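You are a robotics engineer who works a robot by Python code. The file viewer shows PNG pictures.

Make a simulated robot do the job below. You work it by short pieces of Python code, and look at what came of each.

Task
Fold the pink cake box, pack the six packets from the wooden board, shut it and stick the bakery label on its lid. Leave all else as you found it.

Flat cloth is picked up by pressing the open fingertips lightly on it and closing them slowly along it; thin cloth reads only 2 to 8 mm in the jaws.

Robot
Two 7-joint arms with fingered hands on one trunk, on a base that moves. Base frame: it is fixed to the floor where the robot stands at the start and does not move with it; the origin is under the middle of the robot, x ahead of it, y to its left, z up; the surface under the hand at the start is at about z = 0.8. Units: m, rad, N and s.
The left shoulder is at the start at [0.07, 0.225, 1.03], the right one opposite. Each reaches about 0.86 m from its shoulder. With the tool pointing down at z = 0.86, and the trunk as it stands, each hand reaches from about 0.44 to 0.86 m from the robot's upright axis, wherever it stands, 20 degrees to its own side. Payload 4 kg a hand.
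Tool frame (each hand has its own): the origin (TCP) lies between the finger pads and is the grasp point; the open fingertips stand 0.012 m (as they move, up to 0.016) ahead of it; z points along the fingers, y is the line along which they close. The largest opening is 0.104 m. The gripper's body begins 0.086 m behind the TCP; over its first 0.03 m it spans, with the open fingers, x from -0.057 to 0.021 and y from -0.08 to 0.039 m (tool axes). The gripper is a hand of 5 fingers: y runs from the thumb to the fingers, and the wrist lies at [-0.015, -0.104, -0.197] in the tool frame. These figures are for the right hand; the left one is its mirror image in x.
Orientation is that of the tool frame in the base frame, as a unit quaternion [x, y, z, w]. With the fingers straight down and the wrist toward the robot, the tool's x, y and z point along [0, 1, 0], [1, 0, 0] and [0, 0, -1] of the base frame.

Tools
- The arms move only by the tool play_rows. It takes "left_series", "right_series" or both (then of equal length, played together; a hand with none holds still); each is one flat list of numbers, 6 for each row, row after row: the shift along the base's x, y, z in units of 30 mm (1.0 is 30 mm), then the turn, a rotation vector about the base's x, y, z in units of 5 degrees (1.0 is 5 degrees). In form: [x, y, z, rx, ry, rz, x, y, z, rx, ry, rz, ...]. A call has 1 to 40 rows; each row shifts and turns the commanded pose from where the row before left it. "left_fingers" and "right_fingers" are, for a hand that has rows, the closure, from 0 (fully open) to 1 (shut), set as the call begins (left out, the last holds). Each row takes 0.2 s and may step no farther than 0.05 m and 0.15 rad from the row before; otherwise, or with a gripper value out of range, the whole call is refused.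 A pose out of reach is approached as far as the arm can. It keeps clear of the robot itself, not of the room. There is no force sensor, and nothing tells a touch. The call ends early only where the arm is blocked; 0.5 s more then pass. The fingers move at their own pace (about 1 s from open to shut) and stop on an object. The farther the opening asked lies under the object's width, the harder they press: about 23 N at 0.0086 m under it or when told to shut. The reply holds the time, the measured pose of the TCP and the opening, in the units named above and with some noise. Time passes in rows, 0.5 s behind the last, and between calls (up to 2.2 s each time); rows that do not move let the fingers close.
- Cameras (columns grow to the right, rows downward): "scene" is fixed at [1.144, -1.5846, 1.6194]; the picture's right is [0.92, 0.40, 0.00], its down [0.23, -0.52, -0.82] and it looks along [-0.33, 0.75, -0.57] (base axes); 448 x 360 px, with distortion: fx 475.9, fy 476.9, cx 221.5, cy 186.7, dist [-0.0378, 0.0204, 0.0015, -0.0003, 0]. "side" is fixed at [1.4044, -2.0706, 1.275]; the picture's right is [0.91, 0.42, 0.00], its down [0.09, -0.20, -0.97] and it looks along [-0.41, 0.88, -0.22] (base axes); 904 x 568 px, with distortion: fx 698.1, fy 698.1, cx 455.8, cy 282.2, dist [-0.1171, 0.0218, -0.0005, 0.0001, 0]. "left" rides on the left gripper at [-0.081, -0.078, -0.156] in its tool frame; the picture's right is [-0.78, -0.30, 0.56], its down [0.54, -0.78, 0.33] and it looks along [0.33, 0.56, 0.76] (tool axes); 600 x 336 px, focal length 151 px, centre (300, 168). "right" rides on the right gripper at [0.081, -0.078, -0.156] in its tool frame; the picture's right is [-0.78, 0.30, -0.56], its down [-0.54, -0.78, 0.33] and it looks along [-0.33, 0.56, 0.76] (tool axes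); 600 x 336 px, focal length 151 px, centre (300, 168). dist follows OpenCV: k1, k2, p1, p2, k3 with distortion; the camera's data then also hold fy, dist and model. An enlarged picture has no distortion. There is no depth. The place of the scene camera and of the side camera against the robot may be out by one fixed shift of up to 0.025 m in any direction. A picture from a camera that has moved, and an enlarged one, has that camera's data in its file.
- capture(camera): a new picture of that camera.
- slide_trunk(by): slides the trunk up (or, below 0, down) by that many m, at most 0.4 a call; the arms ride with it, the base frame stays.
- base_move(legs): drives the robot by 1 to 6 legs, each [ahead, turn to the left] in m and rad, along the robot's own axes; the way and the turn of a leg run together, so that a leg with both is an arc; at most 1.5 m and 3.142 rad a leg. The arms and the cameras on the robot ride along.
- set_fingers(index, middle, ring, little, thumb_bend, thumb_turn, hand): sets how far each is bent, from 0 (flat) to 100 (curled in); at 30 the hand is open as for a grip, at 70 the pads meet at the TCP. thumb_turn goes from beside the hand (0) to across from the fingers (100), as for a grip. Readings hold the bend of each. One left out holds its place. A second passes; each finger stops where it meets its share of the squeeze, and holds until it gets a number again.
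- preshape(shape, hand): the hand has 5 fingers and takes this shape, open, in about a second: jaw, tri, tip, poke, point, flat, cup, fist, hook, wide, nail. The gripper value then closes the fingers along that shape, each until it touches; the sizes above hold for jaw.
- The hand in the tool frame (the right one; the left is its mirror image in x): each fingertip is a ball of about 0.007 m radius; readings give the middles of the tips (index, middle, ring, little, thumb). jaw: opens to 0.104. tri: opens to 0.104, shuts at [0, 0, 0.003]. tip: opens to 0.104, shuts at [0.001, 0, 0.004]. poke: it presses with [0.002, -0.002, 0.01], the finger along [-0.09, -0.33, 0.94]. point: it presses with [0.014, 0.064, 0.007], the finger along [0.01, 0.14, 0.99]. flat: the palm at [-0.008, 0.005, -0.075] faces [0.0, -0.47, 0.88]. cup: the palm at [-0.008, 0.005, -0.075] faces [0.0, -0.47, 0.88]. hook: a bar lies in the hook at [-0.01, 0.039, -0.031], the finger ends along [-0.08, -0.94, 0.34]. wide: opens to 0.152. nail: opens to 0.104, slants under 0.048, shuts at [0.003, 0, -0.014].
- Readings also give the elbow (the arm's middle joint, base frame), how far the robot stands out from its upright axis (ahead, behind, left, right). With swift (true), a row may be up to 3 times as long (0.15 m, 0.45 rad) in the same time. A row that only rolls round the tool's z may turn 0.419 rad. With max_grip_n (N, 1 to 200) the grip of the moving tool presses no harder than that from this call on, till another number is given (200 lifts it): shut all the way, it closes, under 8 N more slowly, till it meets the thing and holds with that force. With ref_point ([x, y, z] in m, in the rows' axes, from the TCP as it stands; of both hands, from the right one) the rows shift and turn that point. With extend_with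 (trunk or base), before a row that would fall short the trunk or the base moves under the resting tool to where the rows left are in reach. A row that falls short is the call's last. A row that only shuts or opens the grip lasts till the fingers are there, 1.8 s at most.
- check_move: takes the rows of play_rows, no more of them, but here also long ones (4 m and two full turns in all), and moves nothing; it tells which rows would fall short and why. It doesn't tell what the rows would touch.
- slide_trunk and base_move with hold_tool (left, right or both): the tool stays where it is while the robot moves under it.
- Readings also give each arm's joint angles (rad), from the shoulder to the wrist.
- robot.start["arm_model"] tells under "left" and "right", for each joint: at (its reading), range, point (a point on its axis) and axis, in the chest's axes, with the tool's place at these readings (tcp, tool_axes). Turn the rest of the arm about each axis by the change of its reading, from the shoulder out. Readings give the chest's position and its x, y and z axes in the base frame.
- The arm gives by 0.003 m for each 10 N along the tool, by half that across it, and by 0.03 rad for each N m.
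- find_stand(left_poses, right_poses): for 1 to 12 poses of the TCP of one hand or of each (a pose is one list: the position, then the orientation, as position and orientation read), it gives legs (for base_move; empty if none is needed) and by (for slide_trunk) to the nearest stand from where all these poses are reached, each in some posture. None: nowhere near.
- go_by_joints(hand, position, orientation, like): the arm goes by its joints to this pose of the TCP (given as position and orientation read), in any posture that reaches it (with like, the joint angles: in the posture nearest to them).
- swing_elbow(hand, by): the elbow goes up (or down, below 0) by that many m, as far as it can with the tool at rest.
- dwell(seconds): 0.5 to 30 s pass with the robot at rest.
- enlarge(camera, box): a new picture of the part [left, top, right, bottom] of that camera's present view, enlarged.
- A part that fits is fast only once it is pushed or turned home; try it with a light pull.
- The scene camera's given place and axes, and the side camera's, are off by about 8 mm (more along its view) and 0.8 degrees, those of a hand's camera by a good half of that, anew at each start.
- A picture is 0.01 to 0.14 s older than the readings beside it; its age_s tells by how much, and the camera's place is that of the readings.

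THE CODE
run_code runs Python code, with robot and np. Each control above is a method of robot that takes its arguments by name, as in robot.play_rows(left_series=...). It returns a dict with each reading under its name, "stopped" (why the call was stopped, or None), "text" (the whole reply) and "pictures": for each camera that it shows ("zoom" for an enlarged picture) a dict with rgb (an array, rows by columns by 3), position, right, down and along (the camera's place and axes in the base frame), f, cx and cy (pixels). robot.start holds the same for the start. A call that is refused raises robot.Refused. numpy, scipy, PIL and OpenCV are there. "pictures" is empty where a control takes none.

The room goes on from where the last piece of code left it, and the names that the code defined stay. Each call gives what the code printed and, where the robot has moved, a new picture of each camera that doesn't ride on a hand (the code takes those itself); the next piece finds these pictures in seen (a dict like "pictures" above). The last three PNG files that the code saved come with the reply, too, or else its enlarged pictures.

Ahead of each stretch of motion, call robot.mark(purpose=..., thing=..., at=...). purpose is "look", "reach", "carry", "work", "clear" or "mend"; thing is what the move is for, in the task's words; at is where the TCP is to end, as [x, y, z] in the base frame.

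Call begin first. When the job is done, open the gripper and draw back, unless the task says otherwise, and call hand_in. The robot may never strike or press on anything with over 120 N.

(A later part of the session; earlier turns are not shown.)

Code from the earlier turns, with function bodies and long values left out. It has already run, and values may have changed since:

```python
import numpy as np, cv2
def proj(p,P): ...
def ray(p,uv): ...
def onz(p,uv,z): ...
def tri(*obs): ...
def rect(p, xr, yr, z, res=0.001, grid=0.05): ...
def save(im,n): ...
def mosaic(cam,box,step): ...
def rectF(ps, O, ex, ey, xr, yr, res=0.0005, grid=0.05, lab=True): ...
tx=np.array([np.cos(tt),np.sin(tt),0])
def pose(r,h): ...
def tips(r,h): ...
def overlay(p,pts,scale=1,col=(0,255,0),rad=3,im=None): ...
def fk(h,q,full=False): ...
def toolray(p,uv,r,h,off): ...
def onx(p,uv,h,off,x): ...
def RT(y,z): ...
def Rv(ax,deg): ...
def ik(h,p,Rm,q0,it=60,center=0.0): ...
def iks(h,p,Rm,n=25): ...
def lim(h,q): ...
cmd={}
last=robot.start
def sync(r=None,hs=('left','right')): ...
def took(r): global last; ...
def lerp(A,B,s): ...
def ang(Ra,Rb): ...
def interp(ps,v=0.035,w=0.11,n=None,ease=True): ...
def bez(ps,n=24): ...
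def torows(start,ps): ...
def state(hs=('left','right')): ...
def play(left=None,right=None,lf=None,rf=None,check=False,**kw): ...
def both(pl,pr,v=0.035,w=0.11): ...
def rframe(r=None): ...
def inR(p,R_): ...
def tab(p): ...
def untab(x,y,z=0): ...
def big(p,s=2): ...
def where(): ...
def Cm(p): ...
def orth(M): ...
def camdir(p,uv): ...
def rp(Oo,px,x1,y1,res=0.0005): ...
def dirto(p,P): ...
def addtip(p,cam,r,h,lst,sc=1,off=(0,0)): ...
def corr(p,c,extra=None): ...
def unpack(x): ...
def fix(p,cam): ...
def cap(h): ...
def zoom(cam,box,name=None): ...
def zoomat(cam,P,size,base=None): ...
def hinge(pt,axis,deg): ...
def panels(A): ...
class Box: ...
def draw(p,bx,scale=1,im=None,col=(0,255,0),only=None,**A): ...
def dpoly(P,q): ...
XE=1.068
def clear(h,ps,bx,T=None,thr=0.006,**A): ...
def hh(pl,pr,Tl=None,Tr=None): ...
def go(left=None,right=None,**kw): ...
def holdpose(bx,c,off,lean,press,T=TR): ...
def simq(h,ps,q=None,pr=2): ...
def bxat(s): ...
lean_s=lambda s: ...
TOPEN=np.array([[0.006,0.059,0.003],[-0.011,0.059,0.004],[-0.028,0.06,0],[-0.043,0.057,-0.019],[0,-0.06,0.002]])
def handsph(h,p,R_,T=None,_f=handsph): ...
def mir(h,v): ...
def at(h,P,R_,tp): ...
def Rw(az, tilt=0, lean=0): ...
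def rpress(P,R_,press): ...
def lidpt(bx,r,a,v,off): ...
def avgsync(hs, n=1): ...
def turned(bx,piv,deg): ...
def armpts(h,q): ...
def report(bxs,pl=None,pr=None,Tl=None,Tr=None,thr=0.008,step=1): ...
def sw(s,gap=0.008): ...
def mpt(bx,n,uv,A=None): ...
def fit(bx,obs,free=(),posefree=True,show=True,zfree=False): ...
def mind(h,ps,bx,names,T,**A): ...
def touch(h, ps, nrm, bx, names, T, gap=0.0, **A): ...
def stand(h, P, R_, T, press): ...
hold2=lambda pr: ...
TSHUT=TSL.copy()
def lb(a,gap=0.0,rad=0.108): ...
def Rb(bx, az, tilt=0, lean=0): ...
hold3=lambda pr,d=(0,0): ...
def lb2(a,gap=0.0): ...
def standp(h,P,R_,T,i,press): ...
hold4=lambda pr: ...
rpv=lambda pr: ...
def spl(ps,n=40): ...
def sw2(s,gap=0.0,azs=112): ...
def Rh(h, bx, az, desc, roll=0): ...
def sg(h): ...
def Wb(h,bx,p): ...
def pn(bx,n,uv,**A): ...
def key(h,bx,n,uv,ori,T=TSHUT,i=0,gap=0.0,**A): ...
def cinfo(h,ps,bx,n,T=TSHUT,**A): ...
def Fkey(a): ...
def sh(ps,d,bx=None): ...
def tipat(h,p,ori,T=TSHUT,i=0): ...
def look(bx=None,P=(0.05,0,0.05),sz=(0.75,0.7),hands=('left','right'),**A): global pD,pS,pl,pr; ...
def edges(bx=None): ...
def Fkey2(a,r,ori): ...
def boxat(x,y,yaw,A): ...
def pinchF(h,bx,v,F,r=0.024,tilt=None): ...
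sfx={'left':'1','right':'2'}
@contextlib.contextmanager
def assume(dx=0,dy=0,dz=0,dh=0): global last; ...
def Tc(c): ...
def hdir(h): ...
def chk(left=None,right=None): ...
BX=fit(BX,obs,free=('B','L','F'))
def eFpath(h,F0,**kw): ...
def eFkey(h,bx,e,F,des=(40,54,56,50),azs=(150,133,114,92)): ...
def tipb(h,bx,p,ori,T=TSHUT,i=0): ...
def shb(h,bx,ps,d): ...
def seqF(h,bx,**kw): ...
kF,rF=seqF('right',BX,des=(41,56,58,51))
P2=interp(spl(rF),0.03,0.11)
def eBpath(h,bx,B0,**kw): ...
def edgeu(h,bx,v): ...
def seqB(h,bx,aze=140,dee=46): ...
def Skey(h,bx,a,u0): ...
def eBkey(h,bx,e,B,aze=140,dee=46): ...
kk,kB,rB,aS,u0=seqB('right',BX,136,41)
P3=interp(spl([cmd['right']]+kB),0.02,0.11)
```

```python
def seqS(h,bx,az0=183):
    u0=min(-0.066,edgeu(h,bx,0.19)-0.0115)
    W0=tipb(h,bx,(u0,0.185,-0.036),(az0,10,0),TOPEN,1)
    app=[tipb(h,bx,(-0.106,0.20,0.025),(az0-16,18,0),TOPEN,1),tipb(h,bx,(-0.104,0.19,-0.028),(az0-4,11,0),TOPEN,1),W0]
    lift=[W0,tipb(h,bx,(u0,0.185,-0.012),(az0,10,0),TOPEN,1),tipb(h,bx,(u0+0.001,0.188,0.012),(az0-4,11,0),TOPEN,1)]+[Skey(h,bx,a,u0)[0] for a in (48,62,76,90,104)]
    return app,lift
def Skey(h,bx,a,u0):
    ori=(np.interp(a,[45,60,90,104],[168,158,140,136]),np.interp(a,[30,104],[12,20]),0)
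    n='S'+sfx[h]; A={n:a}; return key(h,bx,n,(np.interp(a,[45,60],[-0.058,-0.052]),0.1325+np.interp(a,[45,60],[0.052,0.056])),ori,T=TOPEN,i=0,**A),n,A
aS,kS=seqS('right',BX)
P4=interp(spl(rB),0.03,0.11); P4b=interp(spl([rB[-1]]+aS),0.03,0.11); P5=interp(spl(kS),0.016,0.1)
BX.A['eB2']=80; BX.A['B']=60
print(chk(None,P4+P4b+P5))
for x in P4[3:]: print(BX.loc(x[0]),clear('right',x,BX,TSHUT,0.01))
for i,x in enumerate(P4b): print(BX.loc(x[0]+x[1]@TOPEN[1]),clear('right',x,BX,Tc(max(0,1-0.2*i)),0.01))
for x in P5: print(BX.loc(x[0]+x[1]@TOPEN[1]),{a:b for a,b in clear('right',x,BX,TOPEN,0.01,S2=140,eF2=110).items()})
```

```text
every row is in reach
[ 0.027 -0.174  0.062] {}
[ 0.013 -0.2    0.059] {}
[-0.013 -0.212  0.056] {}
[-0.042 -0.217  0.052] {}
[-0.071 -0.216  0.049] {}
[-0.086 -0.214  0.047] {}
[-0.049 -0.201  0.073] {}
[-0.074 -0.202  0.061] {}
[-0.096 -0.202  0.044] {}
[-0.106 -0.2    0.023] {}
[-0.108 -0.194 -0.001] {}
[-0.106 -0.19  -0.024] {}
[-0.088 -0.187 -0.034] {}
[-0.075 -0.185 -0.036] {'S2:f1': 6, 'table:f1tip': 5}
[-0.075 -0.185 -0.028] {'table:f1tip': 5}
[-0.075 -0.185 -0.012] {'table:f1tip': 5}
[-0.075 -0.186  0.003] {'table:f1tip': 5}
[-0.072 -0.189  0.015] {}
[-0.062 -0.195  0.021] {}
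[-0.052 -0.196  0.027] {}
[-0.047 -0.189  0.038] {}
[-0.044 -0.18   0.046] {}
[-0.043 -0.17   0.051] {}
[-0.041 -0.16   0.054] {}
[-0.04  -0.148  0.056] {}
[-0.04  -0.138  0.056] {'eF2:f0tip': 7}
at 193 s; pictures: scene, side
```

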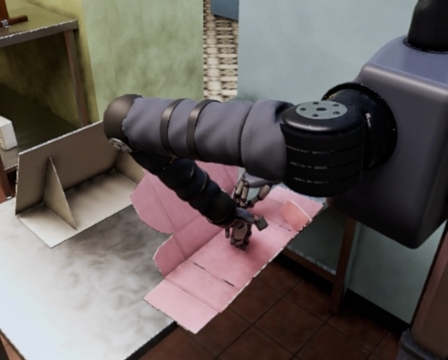

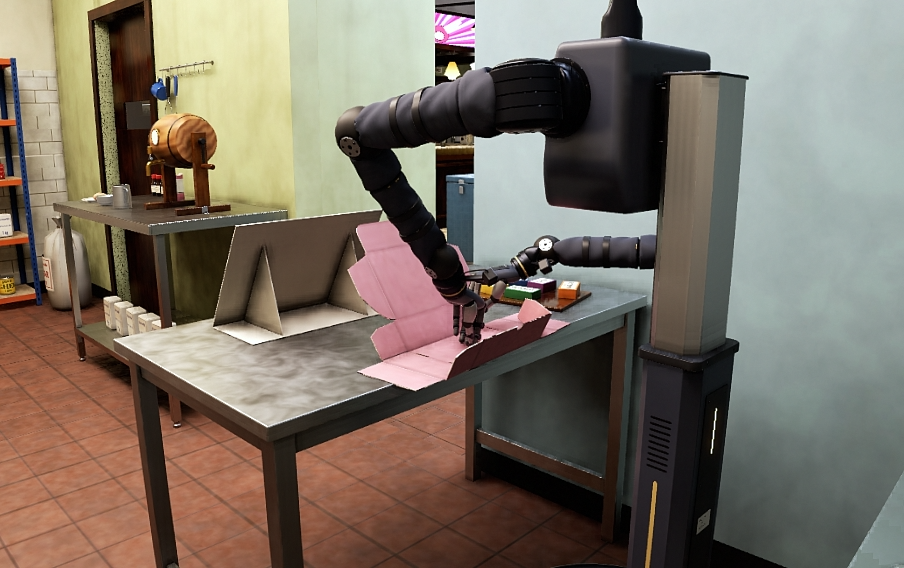

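```python
PA=interp(spl(rB[:4]),0.028,0.11); PB=interp(spl(rB[3:]+aS),0.028,0.1)
print([clear('right',x,BX,Tc(max(0,1-0.2*i)),0.008) for i,x in enumerate(PB)])
robot.mark(purpose='reach',thing='right side wall of the cake box',at=PB[-1][0].tolist())
r=go(None,PA)
if r and not r['stopped']: r=go(None,PB,rf=0.0)
look()
for h in cmd: print(h,BX.loc(tips(last,h)),last[h+'_bend'])
```

```text
[{}, {}, {}, {}, {}, {}, {}, {}, {}, {}, {}, {'S2:f1': 6, 'table:f1tip': 5}]
7 rows: every row is in reach
right fingertips at the last pose, as now bent (base frame): [[0.889, -0.499, 0.858], [0.884, -0.483, 0.858], [0.877, -0.467, 0.86], [0.873, -0.451, 0.873], [0.89, -0.489, 0.859]]
right pos [ 0.893 -0.49   0.859] err mm [ 3.2  1.7 -0.2] rot [-0.4  0.3 -0.2] w 0.0 q [-0.3   0.66 -0.16  1.77 -1.35  0.57  1.75] elb [ 1.353 -0.44   1.064]
12 rows: every row is in reach
right fingertips at the last pose, as now bent (base frame): [[0.987, -0.558, 0.723], [0.994, -0.543, 0.722], [1.0, -0.527, 0.724], [1.012, -0.514, 0.734], [0.994, -0.552, 0.721]]
right pos [ 0.995 -0.554  0.723] err mm [2.2 1.  1.7] rot [-0.3  0.5 -0.1] w 0.1007 q [-0.52 -0.07  0.1   1.14 -0.25  0.96  0.14] elb [ 1.352 -0.678  1.025]
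left [[-0.009  0.012  0.008]
 [ 0.009  0.015  0.008]
 [ 0.024  0.016  0.011]
 [ 0.041  0.016  0.024]
 [-0.     0.013  0.012]] [71.0, 71.0, 71.0, 71.0, 74.0, 100.0]
right [[-0.079 -0.17  -0.035]
 [-0.077 -0.187 -0.034]
 [-0.081 -0.203 -0.033]
 [-0.099 -0.218 -0.023]
 [-0.15  -0.172 -0.127]] [31.0, 30.0, 30.0, 31.0, 32.0, 97.0]
at 198 s; pictures: scene, side, a.png, b.png, c.png
```

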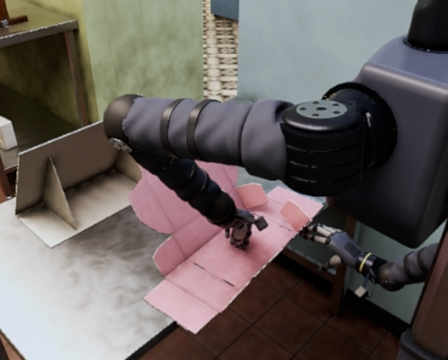

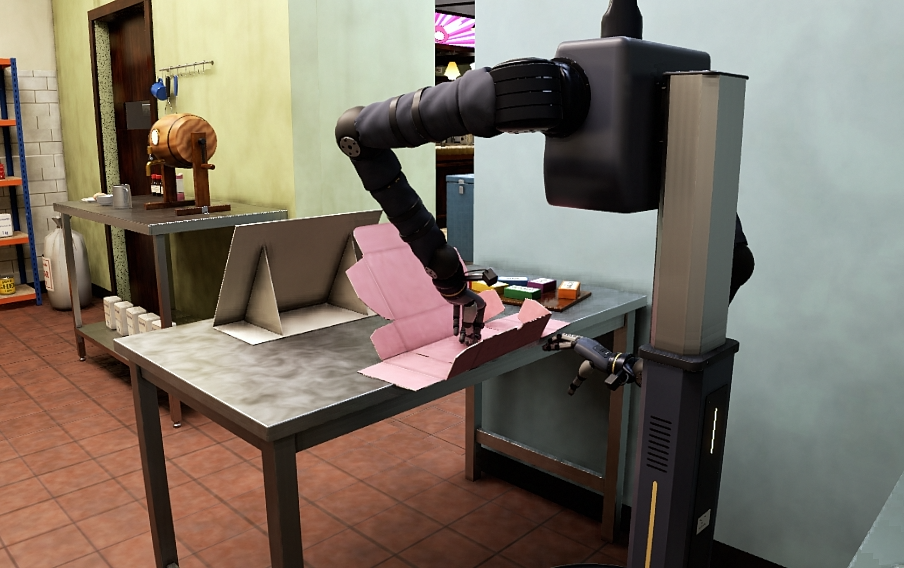

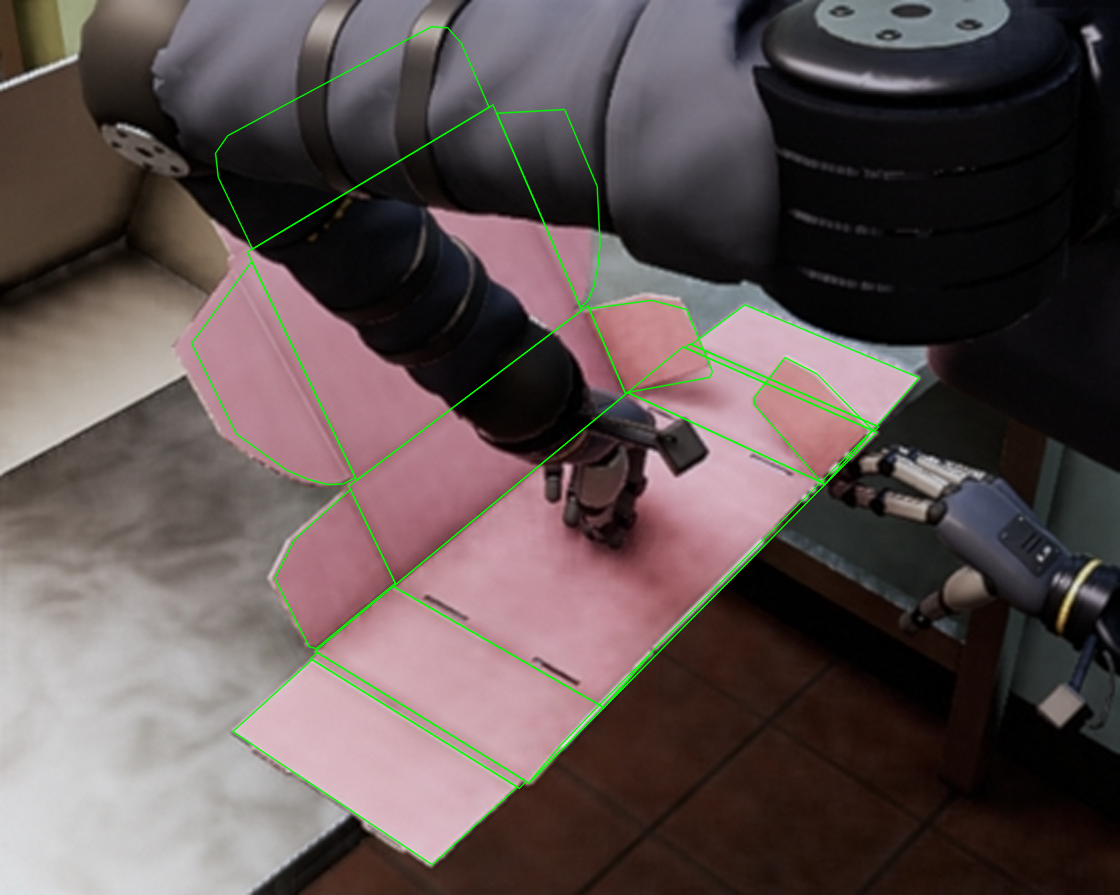

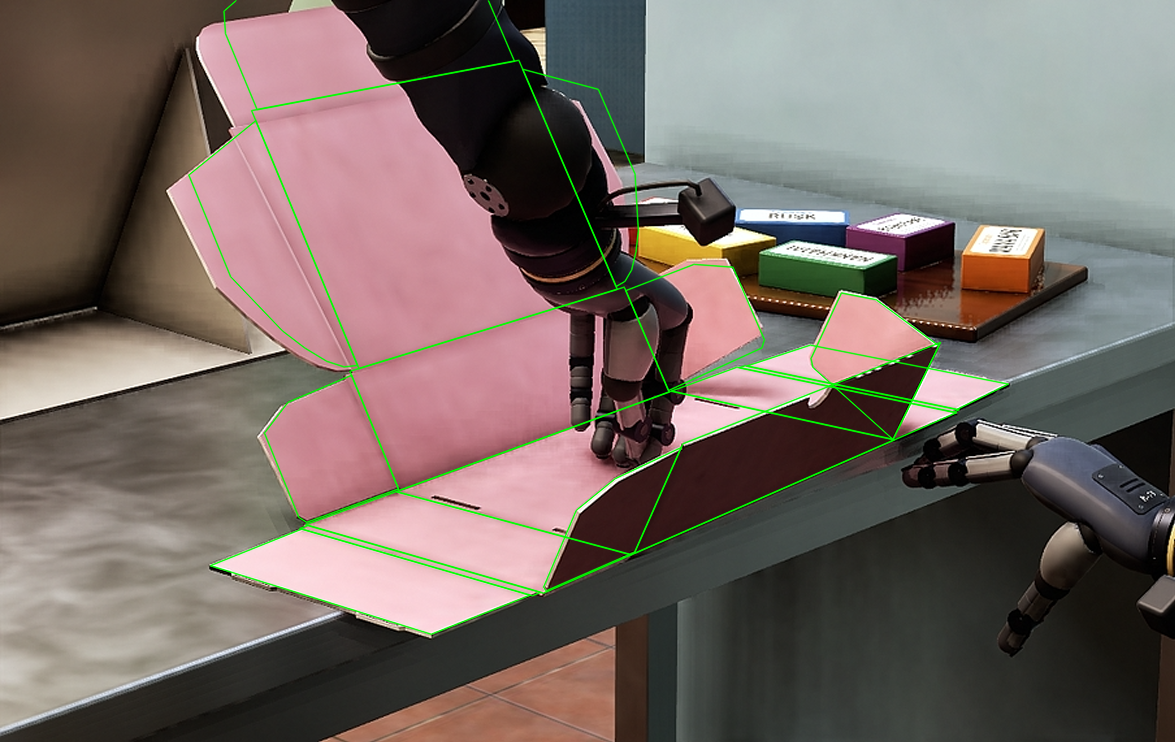

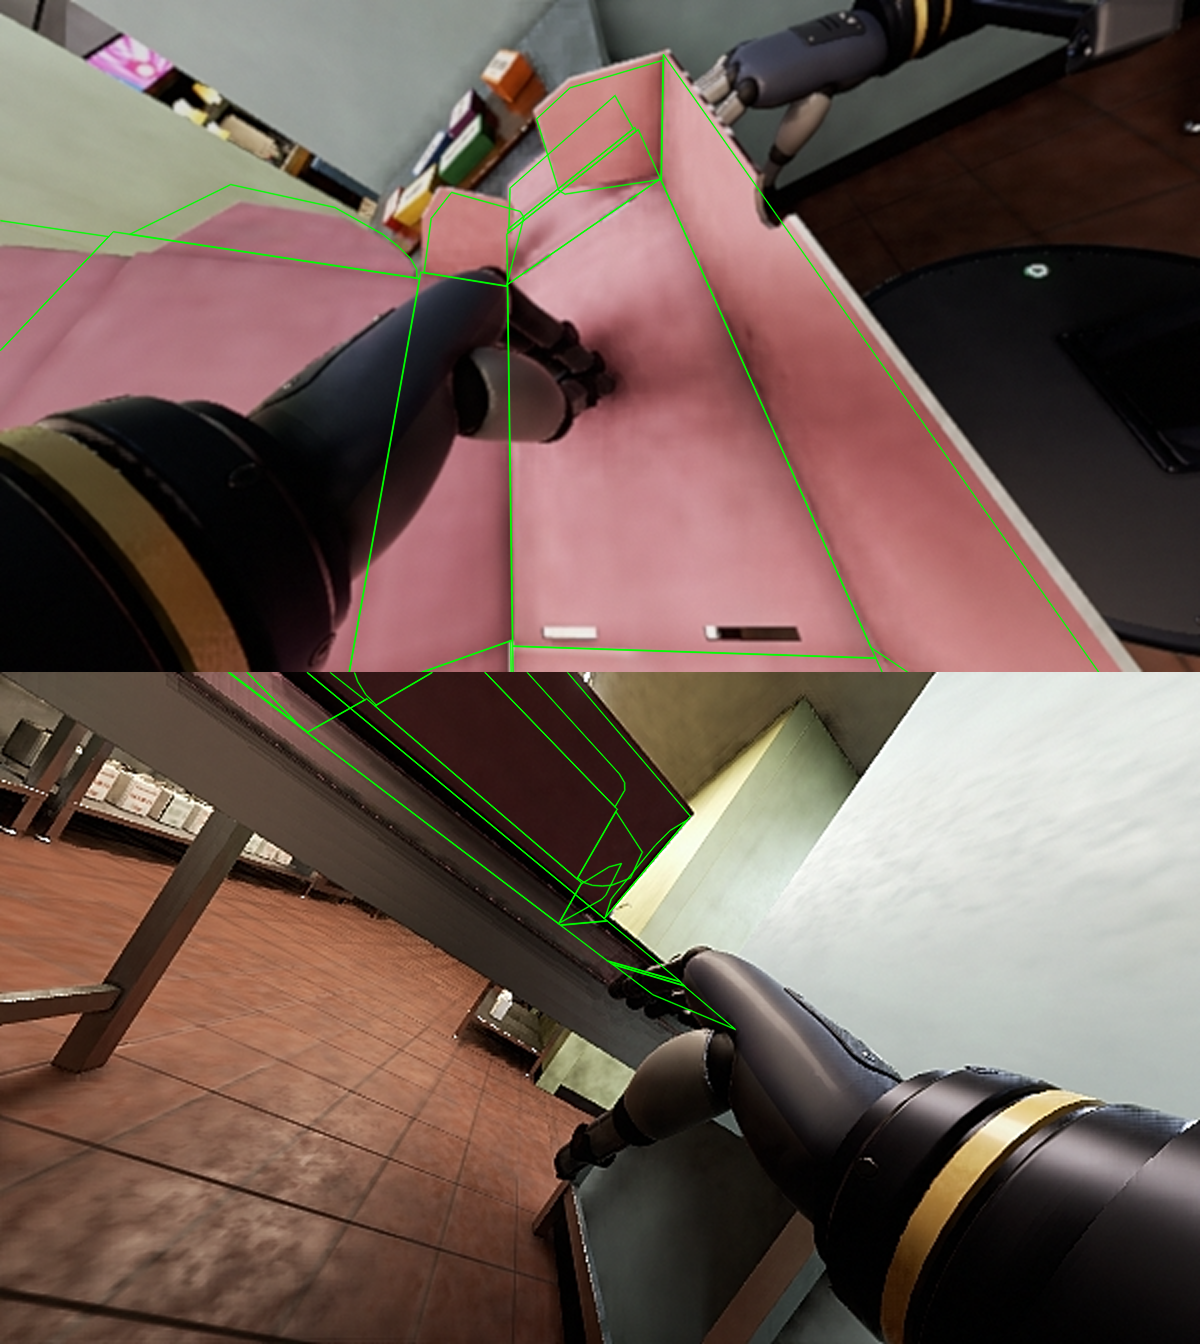

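```python
BX.A['B']=55; BX.A['eB2']=78
P5=[sh(x,[0.0015,0,0]) for x in interp(spl(kS),0.016,0.1)]
robot.mark(purpose='work',thing='raise the right side wall of the cake box',at=P5[-1][0].tolist())
r=go(None,P5)
look(S2=104,eF2=110,eB2=105)
for h in cmd: print(h,BX.loc(tips(last,h)),last[h+'_bend'])
```

```text
12 rows: every row is in reach
right fingertips at the last pose, as now bent (base frame): [[0.923, -0.581, 0.857], [0.913, -0.567, 0.858], [0.907, -0.552, 0.861], [0.912, -0.531, 0.873], [0.995, -0.533, 0.78]]
right pos [ 0.958 -0.552  0.822] err mm [1.5 3.2 1.2] rot [-0.6  0.1 -0.4] w 0.1041 q [-0.38  0.78 -0.48  1.64 -0.28  0.58  0.65] elb [ 1.374 -0.421  1.092]
left [[-0.009  0.012  0.008]
 [ 0.01   0.015  0.008]
 [ 0.025  0.016  0.011]
 [ 0.041  0.015  0.024]
 [-0.     0.013  0.011]] [71.0, 71.0, 71.0, 71.0, 74.0, 100.0]
right [[-0.051 -0.132  0.058]
 [-0.038 -0.143  0.057]
 [-0.029 -0.156  0.059]
 [-0.029 -0.178  0.072]
 [-0.11  -0.195 -0.022]] [30.0, 30.0, 30.0, 31.0, 30.0, 97.0]
at 201 s; pictures: scene, side, a.png, b.png, c.png
```

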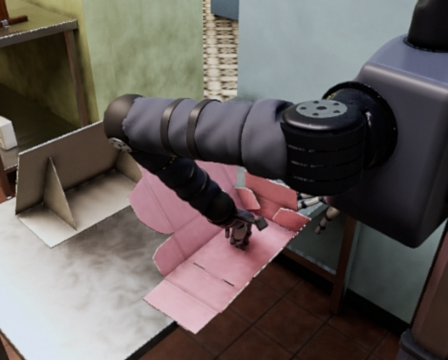

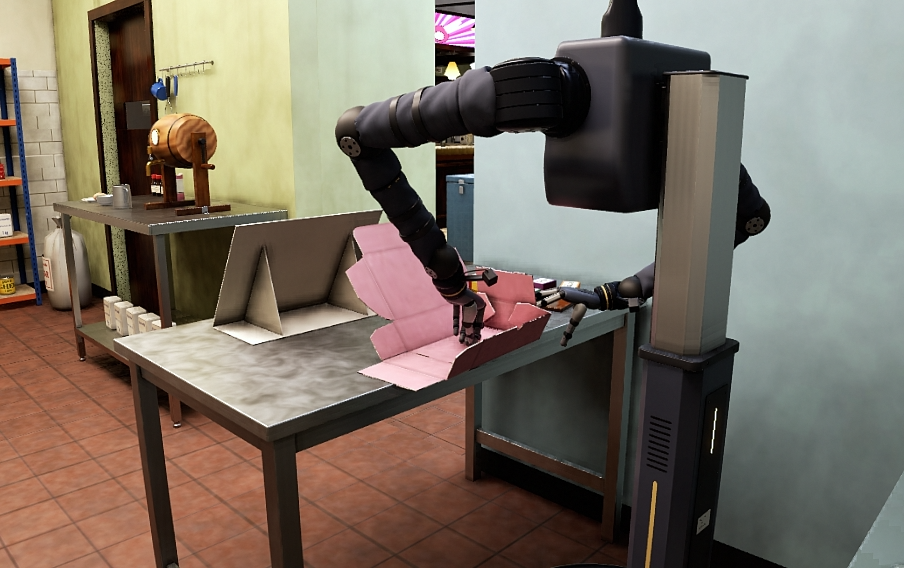

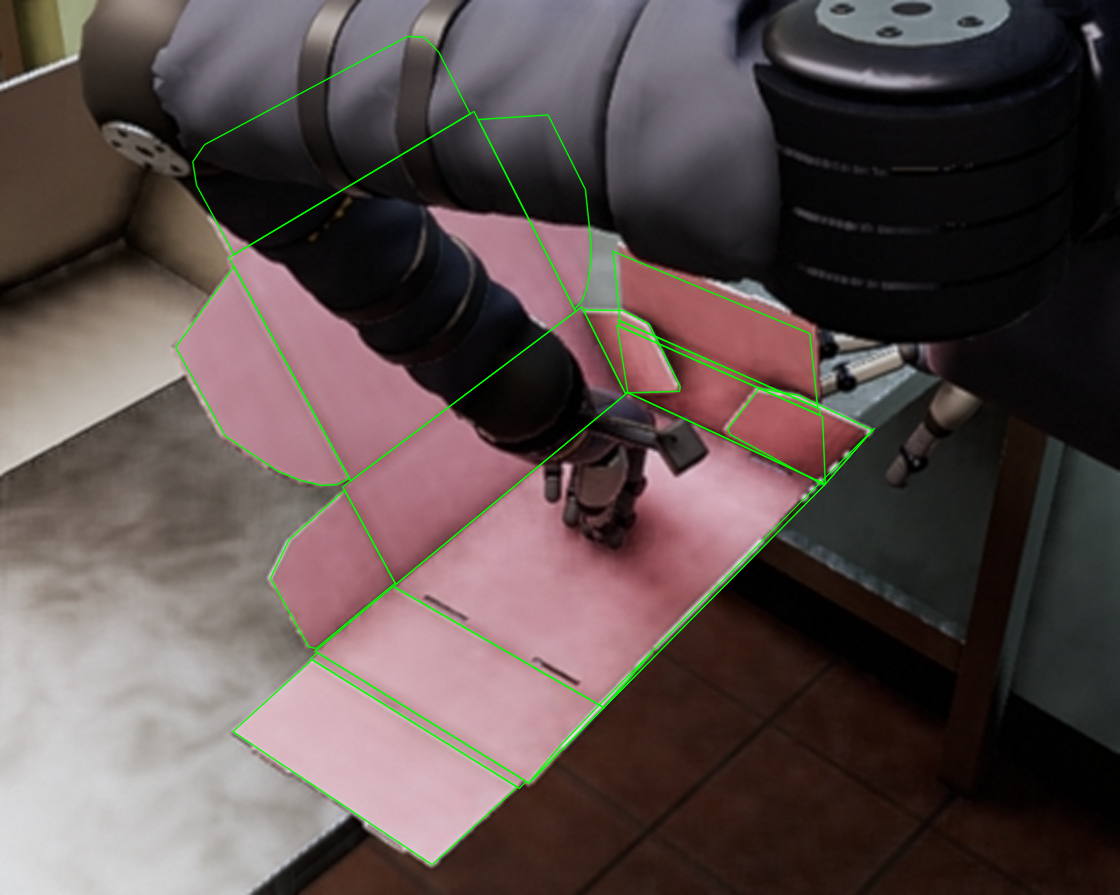

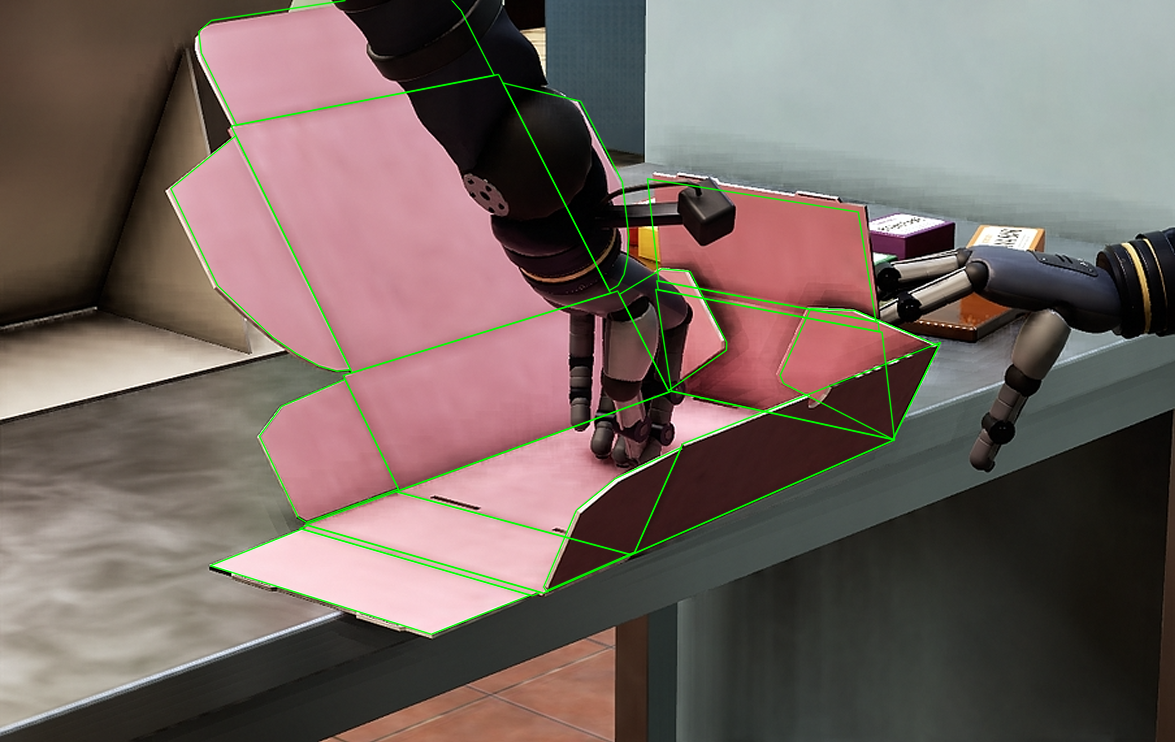

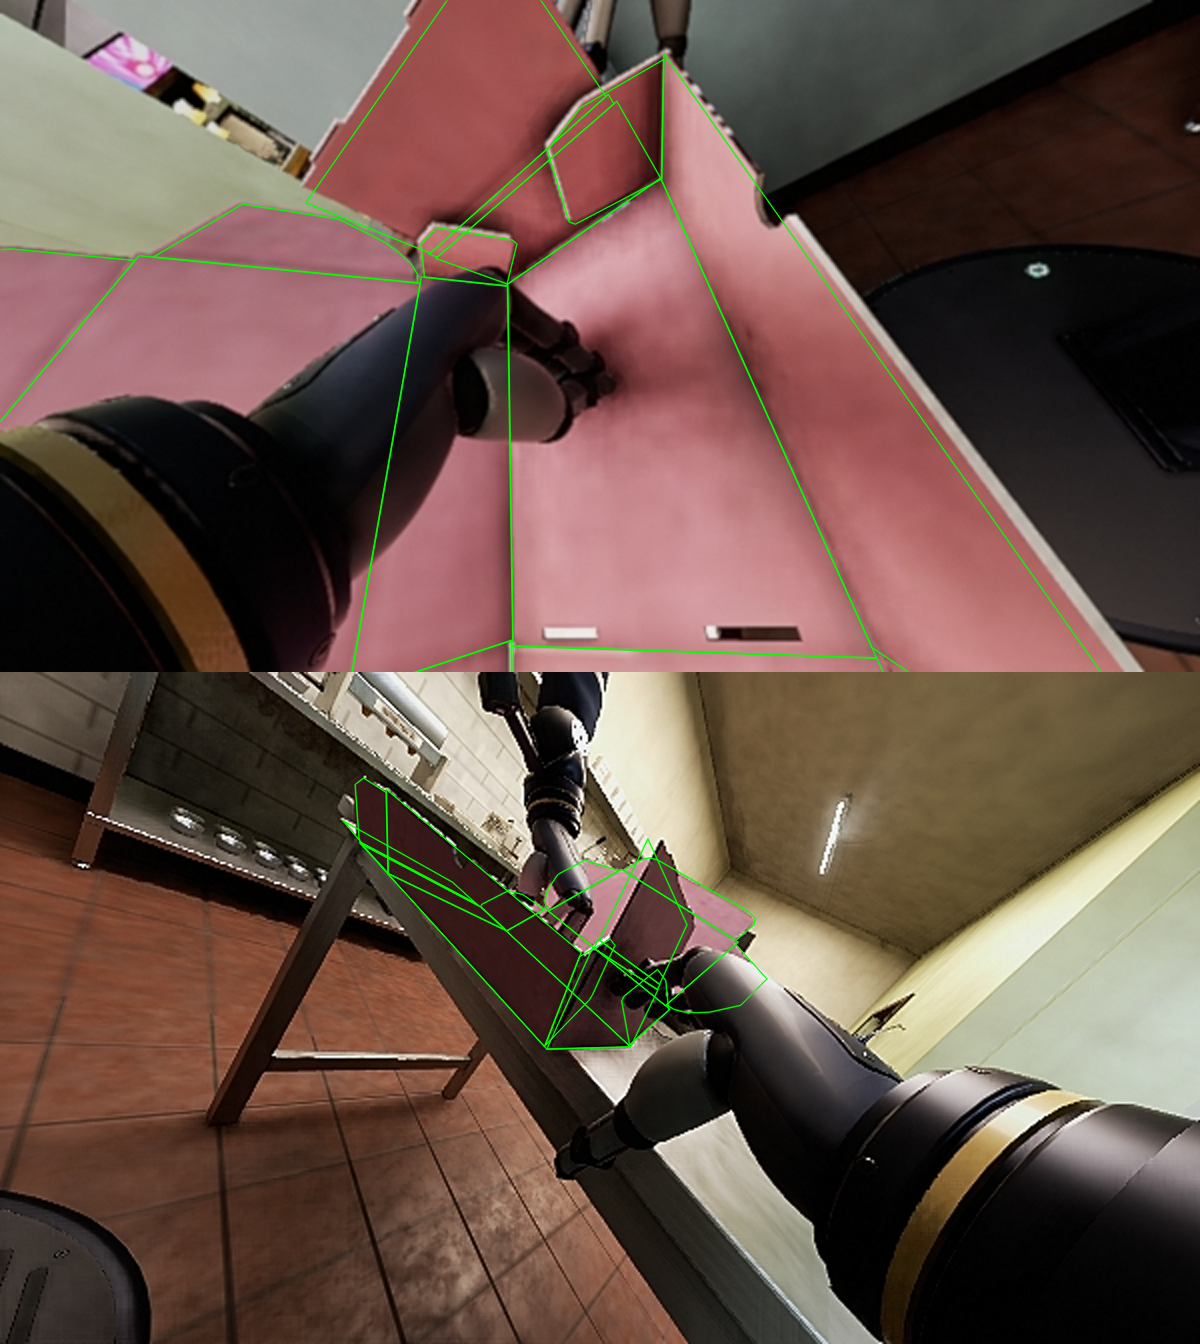

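```python
def earsim(B0,Blo,Bhi,mu=0.3,kr=3.6,e0=92,elo=60,ehi=81,zh=0.0765,verbose=False):
    pts=np.array([(0.072,0),(0.068,0.054),(0.0555,0.079),(0.005,0.079)]); P=np.vstack([a+(b-a)*np.linspace(0,1,14)[:,None] for a,b in zip(pts[:-1],pts[1:])])
    def pos(B,e): return np.c_[0.085+P[:,0]*np.cos(B)-P[:,1]*np.sin(e)*np.sin(B),0.002-P[:,1]*np.cos(e),P[:,0]*np.sin(B)+P[:,1]*np.sin(e)*np.cos(B)]
    B,e=np.radians([B0,e0]); out=[]; N=0; ic=0
    r=np.radians; cB,fB,ce,fe=r((Blo+Bhi)/2),r((Bhi-Blo)/2),r((elo+ehi)/2),r((ehi-elo)/2)
    g=np.linspace(-1,1,41)
    for ph in np.radians(np.arange(2,176,2.)):
        n=np.array([0,np.cos(ph),-np.sin(ph)]); t=np.array([0,np.sin(ph),np.cos(ph)]); X0=pos(B,e); cov=X0[:,0]<=0.0805
        if not cov.any(): return 'escaped at %d'%np.degrees(ph),out
        from scipy.optimize import minimize
        for it in range(3):
            def E(x):
                X=pos(B+x[0],e+x[1]); d=(X-[0,0,zh])@n; pen=np.minimum(d[cov],0).min(); s=(X[ic]-X0[ic]); s=s-n*(s@n); w=np.minimum(X[(X[:,0]<0.085)&(X[:,2]<0.074),1].min(initial=1),0)
                return kr*(0.5*(B+x[0]-cB)**2+fB*np.hypot(x[0],1e-4))+0.5*(e+x[1]-ce)**2+fe*np.hypot(x[1],1e-4)+2e5*(pen**2+w**2)+mu*N*np.hypot(np.linalg.norm(s),1e-5)
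            s=minimize(E,[0,0.002],method='Nelder-Mead',options=dict(xatol=1e-4,fatol=1e-7,initial_simplex=[[0,0],[0.01,0],[0,0.02]]))
            d=np.where(cov,(pos(B+s.x[0],e+s.x[1])-[0,0,zh])@n,1); ic=d.argmin(); N=0.5*N+0.5*4e5*max(0,-d.min())
        B+=s.x[0]; e+=s.x[1]
        if round(np.degrees(ph))%20==0 or round(np.degrees(ph))==90: out.append((round(np.degrees(ph)),round(np.degrees(B)),round(np.degrees(e))))
    return 'caught',out
for B0,Blo,Bhi in ((55,55,75),(55,45,70),(65,52,72),(65,45,72),(71,52,72),(75,50,75)):
    for mu in (0.15,0.35): print(B0,Blo,mu,*earsim(B0,Blo,Bhi,mu))
```

```text
55 55 0.15 caught [(20, 55, 92), (40, 57, 97), (60, 58, 104), (80, 63, 120), (90, 72, 134), (100, 80, 89), (120, 80, 89), (140, 80, 88), (160, 80, 88)]
55 55 0.35 caught [(20, 55, 92), (40, 56, 97), (60, 58, 104), (80, 63, 120), (90, 70, 134), (100, 88, 153), (120, 80, 89), (140, 80, 88), (160, 80, 88)]
55 45 0.15 caught [(20, 55, 92), (40, 55, 97), (60, 55, 105), (80, 55, 122), (90, 56, 137), (100, 58, 144), (120, 80, 88), (140, 80, 88), (160, 80, 88)]
55 45 0.35 caught [(20, 55, 92), (40, 55, 97), (60, 55, 105), (80, 58, 121), (90, 64, 137), (100, 80, 163), (120, 99, 178), (140, 100, 179), (160, 99, 178)]
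65 52 0.15 caught [(20, 65, 91), (40, 65, 95), (60, 65, 102), (80, 69, 115), (90, 77, 119), (100, 80, 89), (120, 80, 88), (140, 80, 88), (160, 80, 88)]
65 52 0.35 caught [(20, 65, 91), (40, 65, 95), (60, 65, 101), (80, 70, 113), (90, 77, 120), (100, 85, 122), (120, 80, 89), (140, 80, 88), (160, 80, 88)]
65 45 0.15 caught [(20, 65, 91), (40, 65, 95), (60, 65, 102), (80, 66, 118), (90, 74, 129), (100, 80, 89), (120, 80, 88), (140, 80, 88), (160, 80, 88)]
65 45 0.35 caught [(20, 65, 91), (40, 65, 95), (60, 65, 101), (80, 69, 114), (90, 76, 122), (100, 86, 127), (120, 80, 89), (140, 80, 88), (160, 80, 88)]
71 52 0.15 caught [(20, 71, 90), (40, 71, 93), (60, 71, 97), (80, 74, 106), (90, 79, 106), (100, 80, 89), (120, 80, 88), (140, 80, 88), (160, 80, 88)]
71 52 0.35 caught [(20, 71, 90), (40, 71, 93), (60, 71, 97), (80, 75, 104), (90, 79, 106), (100, 83, 105), (120, 80, 89), (140, 80, 88), (160, 80, 88)]
75 50 0.15 caught [(20, 75, 89), (40, 75, 91), (60, 75, 94), (80, 77, 99), (90, 79, 99), (100, 80, 89), (120, 80, 88), (140, 80, 88), (160, 80, 88)]
75 50 0.35 caught [(20, 75, 89), (40, 75, 91), (60, 75, 94), (80, 77, 97), (90, 79, 98), (100, 81, 97), (120, 80, 89), (140, 80, 88), (160, 80, 88)]
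at 201 s; pictures: none, as the robot has not moved
```

```python
o,Q=rframe(); SHR=o+Q@[0.07,-0.225,last['chest position'][2]]
res=[]; nB=pn(BX,'B',(0.13,-0.11))[1]
for az in (90,100,110,120):
  for de in (15,25,35):
    for ro in (0,15,30,45):
      for vv in (0.105,0.118):
        P,nr=pn(BX,'B',(0.085+0.052,-vv)); k=touch('right',at('right',P+nr*0.008,Rh('right',BX,az,de,ro),TSHUT[0]),BX.R@np.array([1.,0,0]),BX,['B','L','W2','eB2'],TSHUT)
        c=clear('right',k,BX,TSHUT,0.05,S2=35); t=min([v for a,v in c.items() if a.startswith('table')]+[50]); s_=min([v for a,v in c.items() if a[:2] in('S2','I2','P2')]+[50])
        res.append((round(np.linalg.norm(k[0]+k[1]@[-0.015,-0.104,-0.197]-SHR),3),az,de,ro,vv,t,s_,[a for a,v in c.items() if v<=1],BX.loc(k[0]+k[1]@TSHUT[0]).round(3)))
for x in sorted(res,key=lambda x:x[0]):
    if x[5]>=5 and x[6]>=5 and x[0]<0.635: print(x)
```

```text
(np.float64(0.602), 120, 35, 45, 0.118, 16, 34, ['W2:palm', 'W2:th'], array([ 0.2  , -0.118,  0.038]))
(np.float64(0.614), 120, 25, 45, 0.105, 12, 5, ['W2:palm'], array([ 0.194, -0.105,  0.038]))
(np.float64(0.615), 120, 35, 30, 0.118, 22, 50, ['W2:palm'], array([ 0.214, -0.118,  0.038]))
(np.float64(0.616), 120, 35, 45, 0.105, 16, 47, ['W2:palm', 'W2:wrist'], array([ 0.22 , -0.105,  0.038]))
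(np.float64(0.617), 110, 35, 45, 0.118, 16, 43, ['W2:palm', 'W2:th'], array([ 0.184, -0.118,  0.038]))
(np.float64(0.619), 120, 25, 30, 0.118, 20, 19, ['W2:palm'], array([ 0.197, -0.118,  0.038]))
(np.float64(0.622), 110, 25, 45, 0.118, 12, 12, ['W2:palm'], array([ 0.162, -0.118,  0.038]))
(np.float64(0.624), 120, 35, 15, 0.118, 29, 50, ['W2:palm'], array([ 0.226, -0.118,  0.038]))
(np.float64(0.625), 110, 35, 45, 0.105, 16, 50, ['W2:palm'], array([ 0.197, -0.105,  0.038]))
(np.float64(0.627), 120, 25, 30, 0.105, 20, 24, ['W2:palm'], array([ 0.211, -0.105,  0.038]))
(np.float64(0.628), 110, 35, 30, 0.118, 22, 50, ['W2:palm'], array([ 0.197, -0.118,  0.038]))
(np.float64(0.628), 120, 35, 30, 0.105, 22, 50, ['W2:wrist'], array([ 0.234, -0.105,  0.038]))
(np.float64(0.629), 110, 25, 45, 0.105, 12, 20, ['W2:palm'], array([ 0.175, -0.105,  0.038]))
(np.float64(0.631), 120, 25, 15, 0.118, 28, 34, ['W2:palm'], array([ 0.214, -0.118,  0.038]))
(np.float64(0.631), 120, 35, 0, 0.118, 33, 49, ['W2:palm'], array([ 0.236, -0.118,  0.038]))
(np.float64(0.634), 110, 35, 30, 0.105, 22, 50, ['W2:palm'], array([ 0.206, -0.105,  0.038]))
at 201 s; pictures: none, as the robot has not moved
```

```python
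rel=[cmd['right']]+[Skey('right',BX,a,0)[0] for a in (88,70,52)]+[tipb('right',BX,(-0.068,0.196,0.017),(170,12,0),TOPEN,1),tipb('right',BX,(-0.10,0.20,0.018),(165,15,0),TOPEN,1),tipb('right',BX,(-0.112,0.20,0.06),(152,22,0),TOPEN,1),tipb('right',BX,(-0.095,0.185,0.125),(135,32,0),TOPEN,1)]
P6=interp(spl(rel),0.025,0.11)
for S_ in (30,50): print([clear('right',x,BX,TOPEN,0.004,S2=S_) for x in P6[4:]])
robot.mark(purpose='reach',thing='back right ear of the cake box',at=P6[-1][0].tolist())
r=go(None,P6)
BX.A['S2']=35
look()
```

```text
[{'S2:f1tip': -7, 'S2:f0tip': 0, 'P2:f1tip': -3, 'P2:f2tip': 0, 'I2:f3tip': -3, 'I2:f1tip': 0, 'I2:f2tip': -9, 'I2:f2': -4, 'I2:f3': -3}, {'S2:f1tip': -4, 'S2:f0': -7, 'S2:f0tip': -7, 'S2:f1': -6, 'P2:f1tip': -3, 'P2:f2': 4, 'P2:f1': -7, 'I2:f1tip': 2, 'I2:f2': -1, 'I2:f1': -5}, {'S2:f1tip': 1, 'S2:f0tip': 2, 'P2:f1tip': 3}, {}, {}, {}, {}, {}, {}, {}]
[{'S2:f0': -3, 'S2:f0tip': 0, 'P2:f0': -3, 'P2:f1': 4, 'I2:f0': 2, 'I2:f1': -2}, {}, {}, {}, {}, {}, {}, {}, {}, {}]
14 rows: every row is in reach
right fingertips at the last pose, as now bent (base frame): [[0.988, -0.55, 0.93], [0.979, -0.536, 0.928], [0.972, -0.521, 0.931], [0.975, -0.501, 0.946], [1.073, -0.493, 0.87]]
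right pos [ 1.029 -0.518  0.9  ] err mm [0.7 1.9 0. ] rot [-0.1  0.  -0.5] w 0.1033 q [-0.86  1.16 -0.13  2.06 -0.13  0.34  0.67] elb [ 1.415 -0.356  1.22 ]
at 204 s; pictures: scene, side, a.png, b.png, c.png
```

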